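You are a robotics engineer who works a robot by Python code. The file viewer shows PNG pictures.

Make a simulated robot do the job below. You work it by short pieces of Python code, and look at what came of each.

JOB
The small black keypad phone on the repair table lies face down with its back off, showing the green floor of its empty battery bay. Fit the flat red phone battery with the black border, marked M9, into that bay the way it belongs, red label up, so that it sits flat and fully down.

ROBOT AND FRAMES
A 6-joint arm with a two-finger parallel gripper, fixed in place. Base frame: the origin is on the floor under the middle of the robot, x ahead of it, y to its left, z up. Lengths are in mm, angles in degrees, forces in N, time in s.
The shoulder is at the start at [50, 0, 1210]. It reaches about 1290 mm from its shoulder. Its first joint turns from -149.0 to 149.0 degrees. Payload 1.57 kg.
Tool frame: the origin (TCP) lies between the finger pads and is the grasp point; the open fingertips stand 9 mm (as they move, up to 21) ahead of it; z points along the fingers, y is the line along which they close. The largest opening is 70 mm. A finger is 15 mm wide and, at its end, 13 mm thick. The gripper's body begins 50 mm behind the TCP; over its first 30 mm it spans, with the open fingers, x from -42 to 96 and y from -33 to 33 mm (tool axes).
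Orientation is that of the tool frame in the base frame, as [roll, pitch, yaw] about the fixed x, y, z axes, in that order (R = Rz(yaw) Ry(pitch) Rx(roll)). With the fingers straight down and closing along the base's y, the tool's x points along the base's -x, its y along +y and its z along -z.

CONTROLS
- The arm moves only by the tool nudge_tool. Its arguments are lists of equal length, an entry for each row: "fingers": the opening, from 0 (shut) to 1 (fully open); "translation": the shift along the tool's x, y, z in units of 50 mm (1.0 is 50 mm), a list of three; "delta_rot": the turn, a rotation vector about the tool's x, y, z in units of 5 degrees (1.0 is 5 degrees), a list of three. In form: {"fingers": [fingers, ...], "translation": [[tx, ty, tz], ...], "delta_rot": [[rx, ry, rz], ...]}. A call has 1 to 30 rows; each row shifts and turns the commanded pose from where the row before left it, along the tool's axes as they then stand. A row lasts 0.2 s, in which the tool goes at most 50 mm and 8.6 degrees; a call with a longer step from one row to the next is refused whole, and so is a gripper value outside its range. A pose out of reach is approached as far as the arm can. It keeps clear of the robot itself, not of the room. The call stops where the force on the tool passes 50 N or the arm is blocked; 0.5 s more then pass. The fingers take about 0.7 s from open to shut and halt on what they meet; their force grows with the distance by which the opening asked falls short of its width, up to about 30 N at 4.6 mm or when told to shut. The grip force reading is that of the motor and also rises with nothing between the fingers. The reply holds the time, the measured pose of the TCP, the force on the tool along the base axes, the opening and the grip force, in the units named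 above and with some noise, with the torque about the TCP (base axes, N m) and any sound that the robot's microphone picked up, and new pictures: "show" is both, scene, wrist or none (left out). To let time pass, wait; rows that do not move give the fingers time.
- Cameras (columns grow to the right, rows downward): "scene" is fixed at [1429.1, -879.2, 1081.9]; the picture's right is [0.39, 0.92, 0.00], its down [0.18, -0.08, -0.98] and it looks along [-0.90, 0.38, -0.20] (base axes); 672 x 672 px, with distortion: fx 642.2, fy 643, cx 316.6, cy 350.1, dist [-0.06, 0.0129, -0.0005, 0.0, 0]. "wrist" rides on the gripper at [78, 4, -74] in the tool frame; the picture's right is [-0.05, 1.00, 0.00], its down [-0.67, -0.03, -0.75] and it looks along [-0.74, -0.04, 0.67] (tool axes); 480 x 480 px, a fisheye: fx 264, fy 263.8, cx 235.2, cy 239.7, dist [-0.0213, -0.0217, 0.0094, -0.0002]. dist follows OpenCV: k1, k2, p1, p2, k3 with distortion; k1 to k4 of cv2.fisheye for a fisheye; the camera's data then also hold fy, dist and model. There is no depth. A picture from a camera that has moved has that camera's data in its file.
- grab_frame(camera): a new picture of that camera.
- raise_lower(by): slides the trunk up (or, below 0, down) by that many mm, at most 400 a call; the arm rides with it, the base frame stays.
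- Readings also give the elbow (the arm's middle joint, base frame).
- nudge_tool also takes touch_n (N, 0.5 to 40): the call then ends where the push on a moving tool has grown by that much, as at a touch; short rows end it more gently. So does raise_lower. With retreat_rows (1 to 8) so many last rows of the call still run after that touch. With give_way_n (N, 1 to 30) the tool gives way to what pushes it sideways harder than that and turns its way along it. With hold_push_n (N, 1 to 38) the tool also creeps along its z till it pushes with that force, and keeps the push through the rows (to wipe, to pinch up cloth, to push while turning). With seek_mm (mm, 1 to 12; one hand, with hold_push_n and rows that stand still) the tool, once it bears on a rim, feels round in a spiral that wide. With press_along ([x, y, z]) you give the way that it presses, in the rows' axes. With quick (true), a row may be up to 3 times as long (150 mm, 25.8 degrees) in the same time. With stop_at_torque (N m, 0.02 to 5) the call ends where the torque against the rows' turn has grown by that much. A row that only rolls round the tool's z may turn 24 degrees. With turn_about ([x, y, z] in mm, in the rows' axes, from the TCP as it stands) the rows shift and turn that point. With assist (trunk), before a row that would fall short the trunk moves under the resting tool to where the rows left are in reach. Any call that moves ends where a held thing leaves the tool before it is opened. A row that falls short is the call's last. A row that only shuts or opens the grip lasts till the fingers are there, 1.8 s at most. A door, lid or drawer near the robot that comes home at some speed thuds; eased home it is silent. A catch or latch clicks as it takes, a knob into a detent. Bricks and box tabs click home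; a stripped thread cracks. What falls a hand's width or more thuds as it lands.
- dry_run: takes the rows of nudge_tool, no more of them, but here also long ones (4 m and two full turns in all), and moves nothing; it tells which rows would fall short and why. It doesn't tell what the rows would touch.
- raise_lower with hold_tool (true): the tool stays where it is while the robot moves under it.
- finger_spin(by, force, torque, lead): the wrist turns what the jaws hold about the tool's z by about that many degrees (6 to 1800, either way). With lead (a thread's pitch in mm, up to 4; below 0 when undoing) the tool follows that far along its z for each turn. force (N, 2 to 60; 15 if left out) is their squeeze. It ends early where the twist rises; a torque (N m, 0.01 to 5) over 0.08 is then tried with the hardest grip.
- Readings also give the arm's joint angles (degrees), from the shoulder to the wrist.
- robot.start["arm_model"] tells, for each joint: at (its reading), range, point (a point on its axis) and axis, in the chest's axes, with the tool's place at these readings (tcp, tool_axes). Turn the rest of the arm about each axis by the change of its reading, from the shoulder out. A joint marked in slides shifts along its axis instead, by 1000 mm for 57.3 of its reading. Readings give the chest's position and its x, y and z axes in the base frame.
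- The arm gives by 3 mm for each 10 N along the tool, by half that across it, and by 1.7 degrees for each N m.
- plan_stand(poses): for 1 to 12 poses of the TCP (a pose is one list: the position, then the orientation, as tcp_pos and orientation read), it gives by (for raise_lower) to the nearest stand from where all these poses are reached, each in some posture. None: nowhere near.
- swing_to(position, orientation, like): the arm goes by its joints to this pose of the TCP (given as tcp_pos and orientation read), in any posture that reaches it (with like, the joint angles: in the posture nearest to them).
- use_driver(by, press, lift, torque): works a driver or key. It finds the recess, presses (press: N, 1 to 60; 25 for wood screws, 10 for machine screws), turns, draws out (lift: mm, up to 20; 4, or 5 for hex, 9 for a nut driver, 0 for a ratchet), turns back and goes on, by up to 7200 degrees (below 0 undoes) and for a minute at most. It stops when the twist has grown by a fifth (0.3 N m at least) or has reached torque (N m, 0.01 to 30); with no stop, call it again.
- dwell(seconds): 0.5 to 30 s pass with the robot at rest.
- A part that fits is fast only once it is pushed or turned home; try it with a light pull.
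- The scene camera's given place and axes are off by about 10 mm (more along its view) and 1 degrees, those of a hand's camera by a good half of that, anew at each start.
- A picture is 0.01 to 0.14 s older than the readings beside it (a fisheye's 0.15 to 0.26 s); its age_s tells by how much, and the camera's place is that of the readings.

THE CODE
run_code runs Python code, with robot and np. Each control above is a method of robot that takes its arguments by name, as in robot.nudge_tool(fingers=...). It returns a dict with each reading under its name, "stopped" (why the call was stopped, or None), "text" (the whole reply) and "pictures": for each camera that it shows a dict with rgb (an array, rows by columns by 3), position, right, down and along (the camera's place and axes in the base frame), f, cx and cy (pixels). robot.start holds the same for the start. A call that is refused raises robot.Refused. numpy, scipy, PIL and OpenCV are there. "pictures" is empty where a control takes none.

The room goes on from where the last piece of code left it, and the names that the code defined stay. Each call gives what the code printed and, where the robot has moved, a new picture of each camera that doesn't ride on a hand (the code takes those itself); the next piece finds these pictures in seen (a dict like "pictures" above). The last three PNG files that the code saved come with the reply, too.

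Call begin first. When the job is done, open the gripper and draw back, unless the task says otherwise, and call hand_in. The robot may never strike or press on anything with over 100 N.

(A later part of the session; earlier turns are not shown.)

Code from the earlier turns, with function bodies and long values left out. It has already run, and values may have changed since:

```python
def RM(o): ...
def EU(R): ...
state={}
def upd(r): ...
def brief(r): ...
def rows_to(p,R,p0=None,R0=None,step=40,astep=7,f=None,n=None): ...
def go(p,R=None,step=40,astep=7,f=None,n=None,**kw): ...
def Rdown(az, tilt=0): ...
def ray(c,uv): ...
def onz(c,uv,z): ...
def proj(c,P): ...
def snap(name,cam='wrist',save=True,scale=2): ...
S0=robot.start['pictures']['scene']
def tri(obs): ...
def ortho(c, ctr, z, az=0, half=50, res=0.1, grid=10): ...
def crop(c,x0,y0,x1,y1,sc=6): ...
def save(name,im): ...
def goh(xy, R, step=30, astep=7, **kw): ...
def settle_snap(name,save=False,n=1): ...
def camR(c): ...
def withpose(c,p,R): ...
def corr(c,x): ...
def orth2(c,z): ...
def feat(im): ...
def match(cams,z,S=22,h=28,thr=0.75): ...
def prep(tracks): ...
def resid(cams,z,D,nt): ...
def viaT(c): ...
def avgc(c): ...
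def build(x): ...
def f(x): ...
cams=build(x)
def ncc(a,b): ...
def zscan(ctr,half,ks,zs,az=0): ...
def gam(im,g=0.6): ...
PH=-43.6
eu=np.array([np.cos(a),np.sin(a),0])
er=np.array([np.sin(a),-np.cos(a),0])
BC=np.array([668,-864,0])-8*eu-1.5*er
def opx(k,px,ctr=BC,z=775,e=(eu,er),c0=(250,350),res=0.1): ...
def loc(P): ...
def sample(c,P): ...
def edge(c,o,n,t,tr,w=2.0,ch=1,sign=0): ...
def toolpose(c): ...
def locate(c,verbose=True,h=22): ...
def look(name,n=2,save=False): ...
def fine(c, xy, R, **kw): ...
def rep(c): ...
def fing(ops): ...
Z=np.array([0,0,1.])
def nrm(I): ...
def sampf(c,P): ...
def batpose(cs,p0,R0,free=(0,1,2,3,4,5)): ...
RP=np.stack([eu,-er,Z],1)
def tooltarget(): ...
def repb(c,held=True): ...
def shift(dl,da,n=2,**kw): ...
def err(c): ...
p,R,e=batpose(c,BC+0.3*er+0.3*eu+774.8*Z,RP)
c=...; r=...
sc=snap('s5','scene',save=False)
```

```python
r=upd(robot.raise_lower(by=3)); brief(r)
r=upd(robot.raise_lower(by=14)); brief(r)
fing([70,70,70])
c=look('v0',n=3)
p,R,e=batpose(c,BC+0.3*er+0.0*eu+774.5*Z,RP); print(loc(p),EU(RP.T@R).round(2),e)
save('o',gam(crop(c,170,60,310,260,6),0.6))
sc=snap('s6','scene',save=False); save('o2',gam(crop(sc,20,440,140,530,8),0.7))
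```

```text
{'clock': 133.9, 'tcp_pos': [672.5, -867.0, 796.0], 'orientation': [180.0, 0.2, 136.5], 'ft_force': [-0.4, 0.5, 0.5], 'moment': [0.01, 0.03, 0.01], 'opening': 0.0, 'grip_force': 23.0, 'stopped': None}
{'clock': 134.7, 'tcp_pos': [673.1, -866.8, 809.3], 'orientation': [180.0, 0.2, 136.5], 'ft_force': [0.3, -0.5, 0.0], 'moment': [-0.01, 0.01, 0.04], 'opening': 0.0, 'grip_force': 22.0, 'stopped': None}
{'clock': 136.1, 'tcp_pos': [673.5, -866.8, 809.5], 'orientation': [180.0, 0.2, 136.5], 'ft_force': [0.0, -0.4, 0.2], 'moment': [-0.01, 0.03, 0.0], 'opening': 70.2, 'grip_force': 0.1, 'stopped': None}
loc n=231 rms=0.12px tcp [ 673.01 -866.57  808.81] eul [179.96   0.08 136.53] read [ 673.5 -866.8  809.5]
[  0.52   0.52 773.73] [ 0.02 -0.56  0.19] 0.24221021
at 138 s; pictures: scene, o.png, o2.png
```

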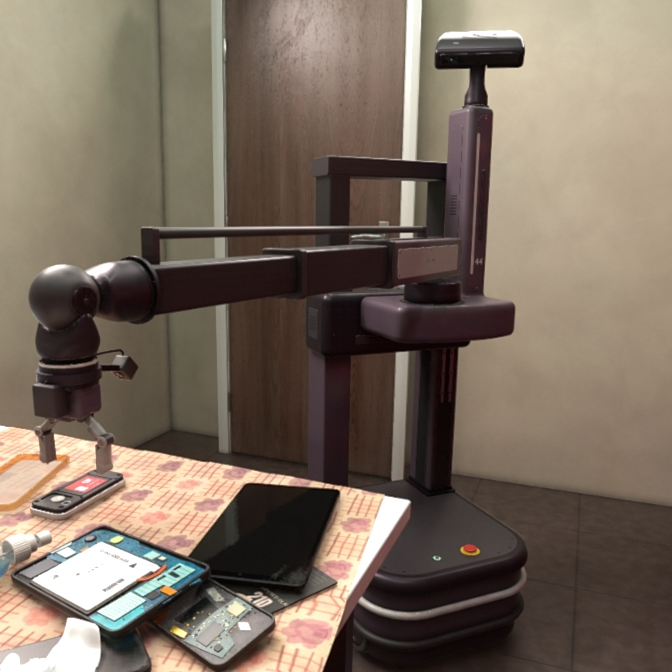

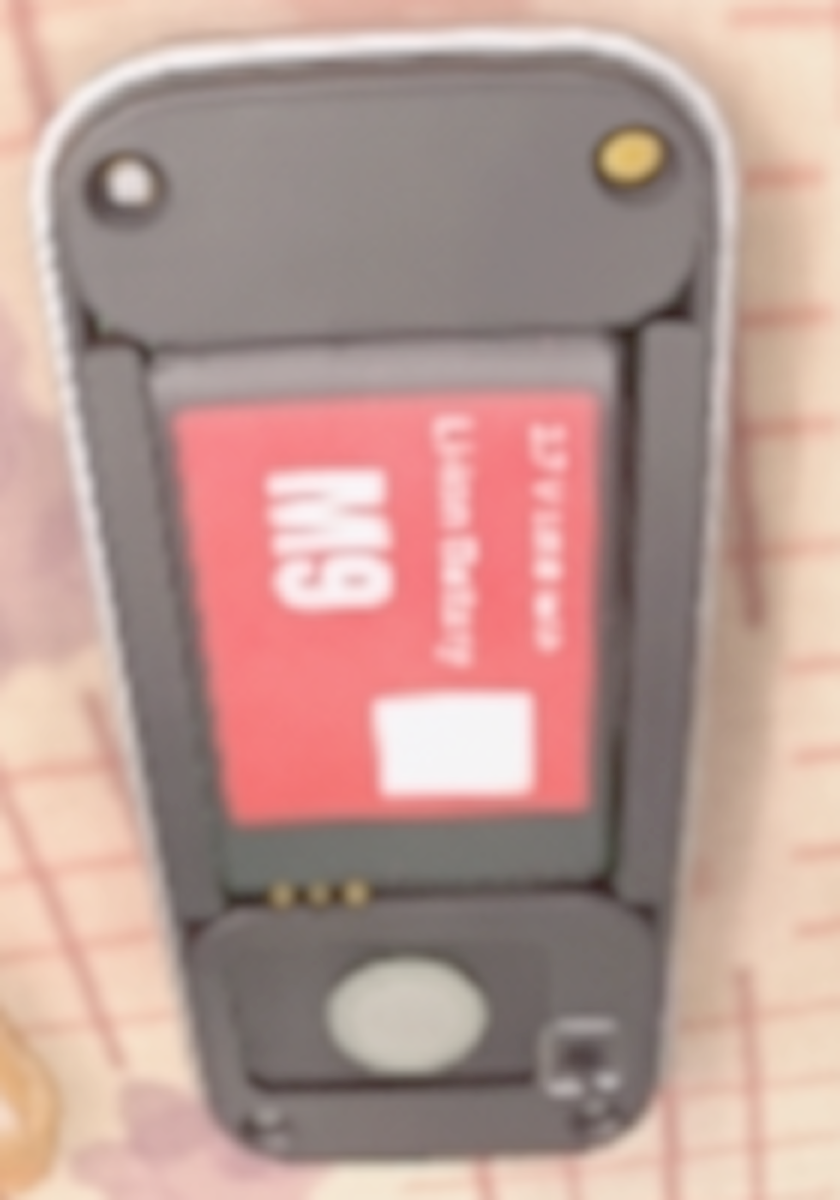

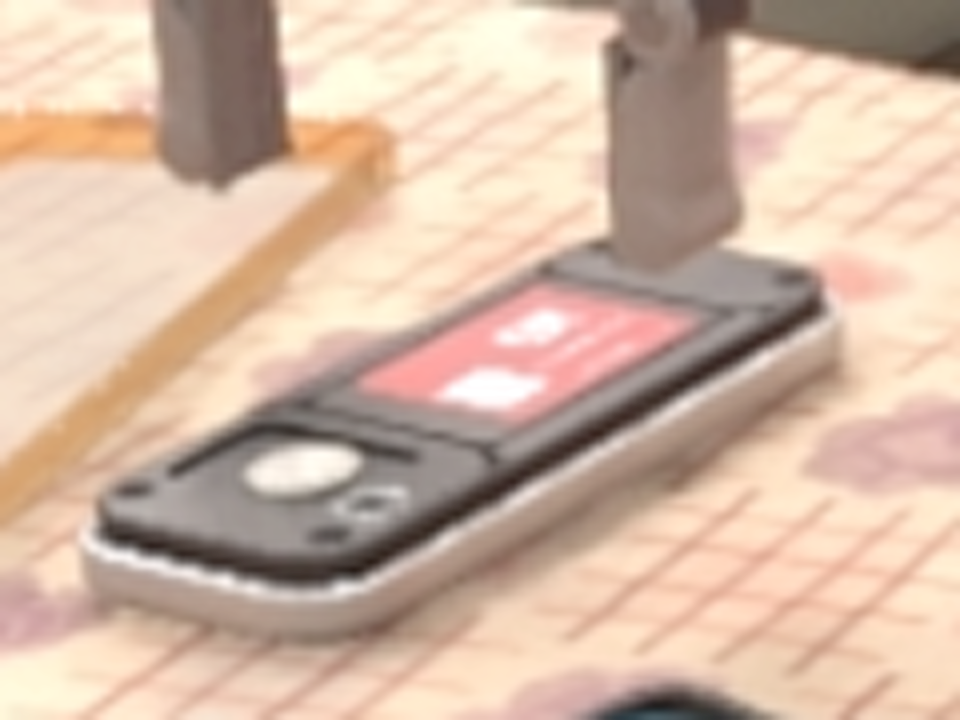

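```python
goh([658,-850],Rdown(-110)); look('v1',n=3)
goh([655,-840],Rdown(25)); look('v2',n=3)
p,R,e=batpose([cams[k] for k in ('v0','v1','v2')],p,R); print(loc(p),EU(RP.T@R).round(2),e)
print('corner heights',[round((p+R@np.array([a,b,0]))[2],2) for a in (-25.5,25.5) for b in (-17,17)])
save('o',np.hstack([gam(ortho(cams[k],BC,775,PH,40,0.1,0))[:,120:680] for k in ['v1','v2','w5']]))
goh([640,-800],Rdown(-45))
r=upd(robot.raise_lower(by=150)); brief(r)
goh([560,-660],Rdown(-50))
r=upd(robot.dwell(seconds=2))
sc=snap('s7','scene',save=False); save('o2',np.vstack([crop(S0,0,420,420,672,3),crop(sc,0,420,420,672,3)]))
```

```text
{'clock': 140.0, 'tcp_pos': [657.4, -849.9, 810.7], 'orientation': [-179.7, -0.2, 69.7], 'ft_force': [-0.2, -0.4, -0.6], 'moment': [0.02, 0.01, 0.0], 'opening': 70.2, 'grip_force': 0.2, 'stopped': None}
loc n=197 rms=0.10px tcp [ 657.62 -850.02  808.78] eul [-179.74   -0.21   69.87] read [ 657.6 -850.   810.7]
{'clock': 145.9, 'tcp_pos': [654.4, -839.8, 809.5], 'orientation': [179.9, 0.1, -155.1], 'ft_force': [0.0, -0.4, 0.2], 'moment': [0.0, 0.02, -0.03], 'opening': 70.2, 'grip_force': 0.1, 'stopped': None}
loc n=207 rms=0.13px tcp [ 655.47 -839.66  808.89] eul [ 179.71    0.14 -155.24] read [ 654.5 -839.8  809.5]
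[  0.51  -0.09 774.69] [0.05 0.06 0.15] 0.19676396
corner heights [np.float64(774.7), np.float64(774.73), np.float64(774.65), np.float64(774.68)]
{'clock': 149.8, 'tcp_pos': [639.2, -801.3, 809.6], 'orientation': [180.0, 0.4, 135.1], 'ft_force': [-0.1, 0.0, -0.3], 'moment': [-0.01, 0.03, 0.01], 'opening': 70.2, 'grip_force': 0.0, 'stopped': None}
{'clock': 152.1, 'tcp_pos': [640.8, -800.8, 959.7], 'orientation': [179.8, 0.2, 135.2], 'ft_force': [0.3, 1.0, -0.4], 'moment': [0.01, 0.0, 0.0], 'opening': 70.2, 'grip_force': 0.1, 'stopped': None}
{'clock': 153.8, 'tcp_pos': [559.9, -660.2, 960.6], 'orientation': [-179.7, -0.2, 130.0], 'ft_force': [0.0, -0.9, 0.4], 'moment': [-0.02, -0.02, 0.0], 'opening': 70.2, 'grip_force': 0.1, 'stopped': None}
at 156 s; pictures: scene, o.png, o2.png
```

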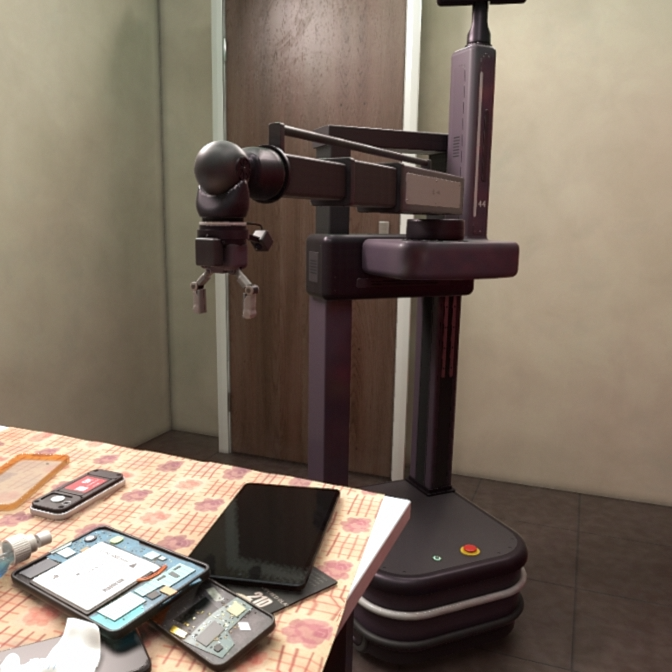

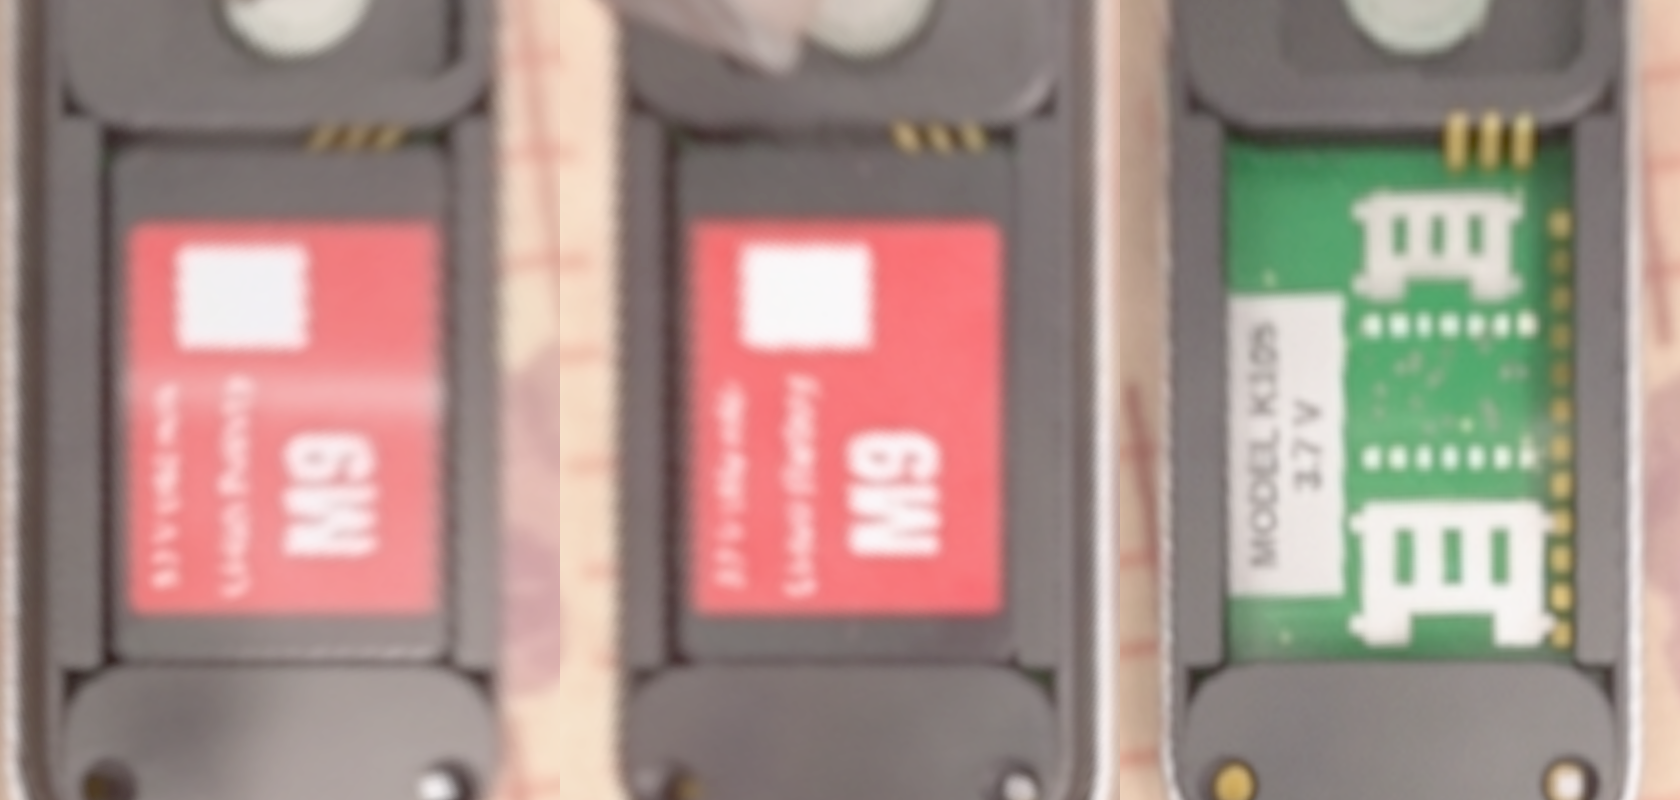

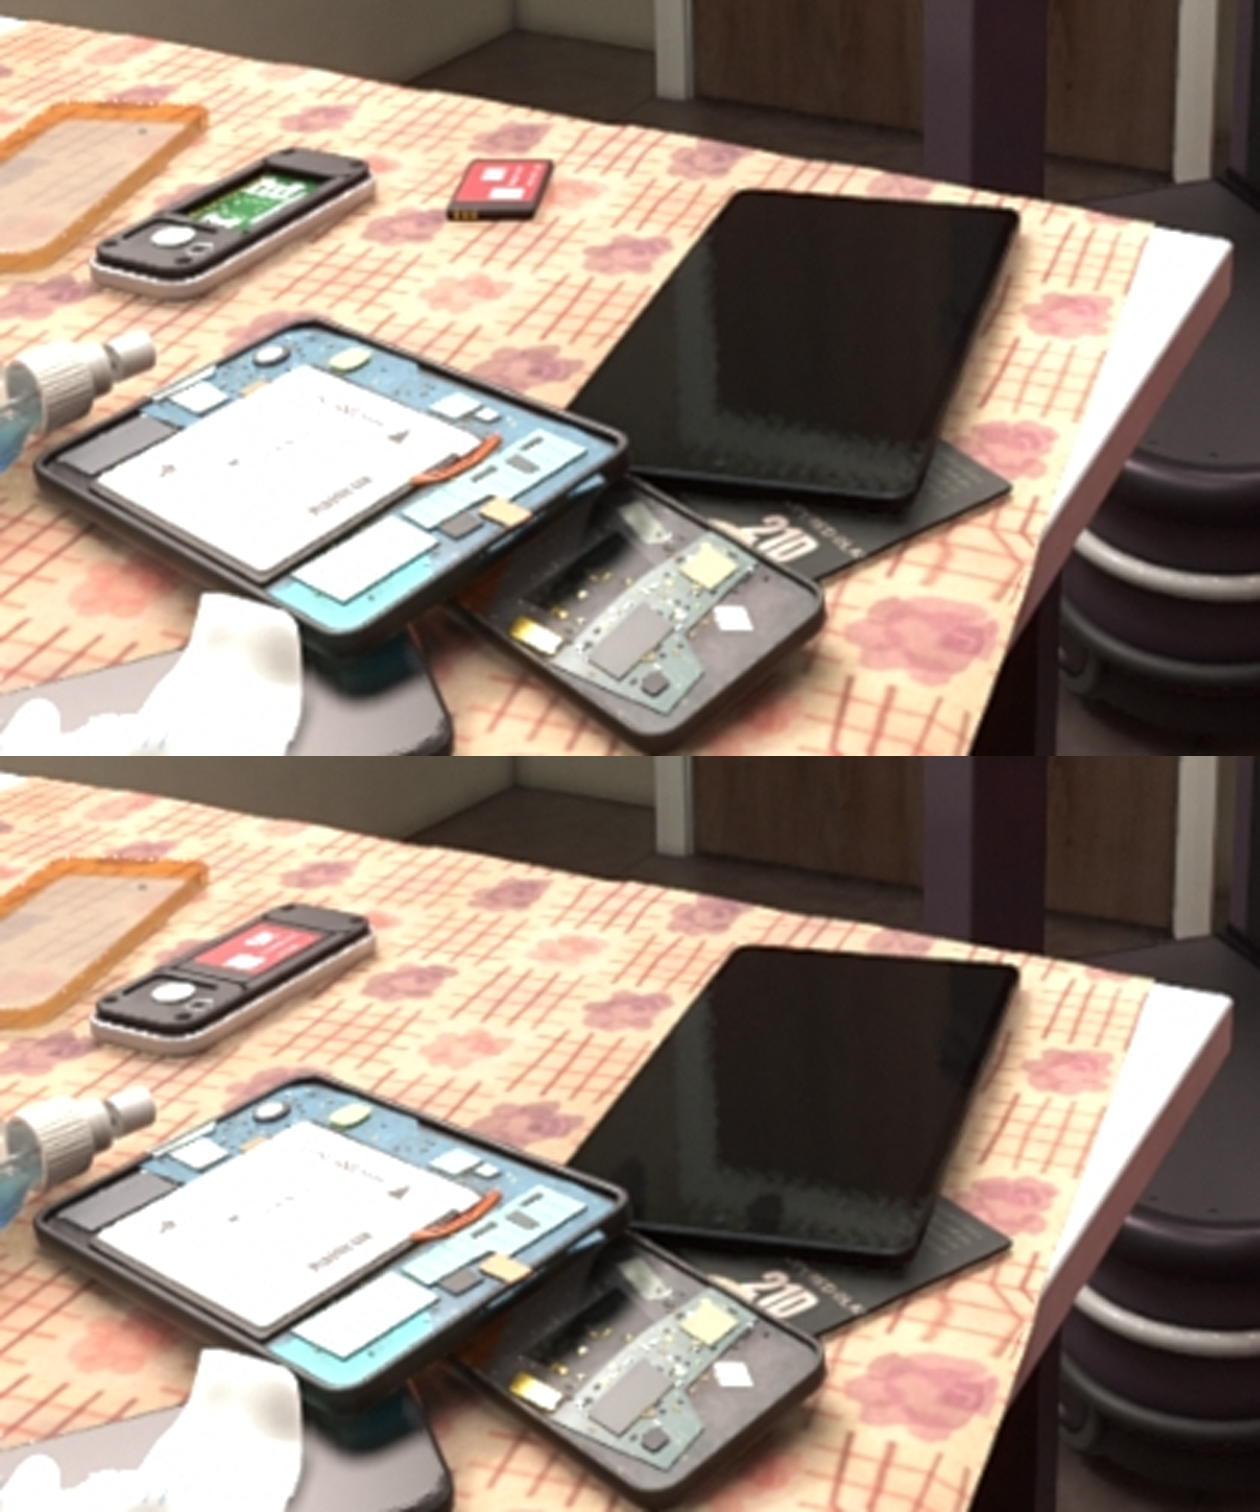

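Request:
hand_in()

```text
Handed in.
```

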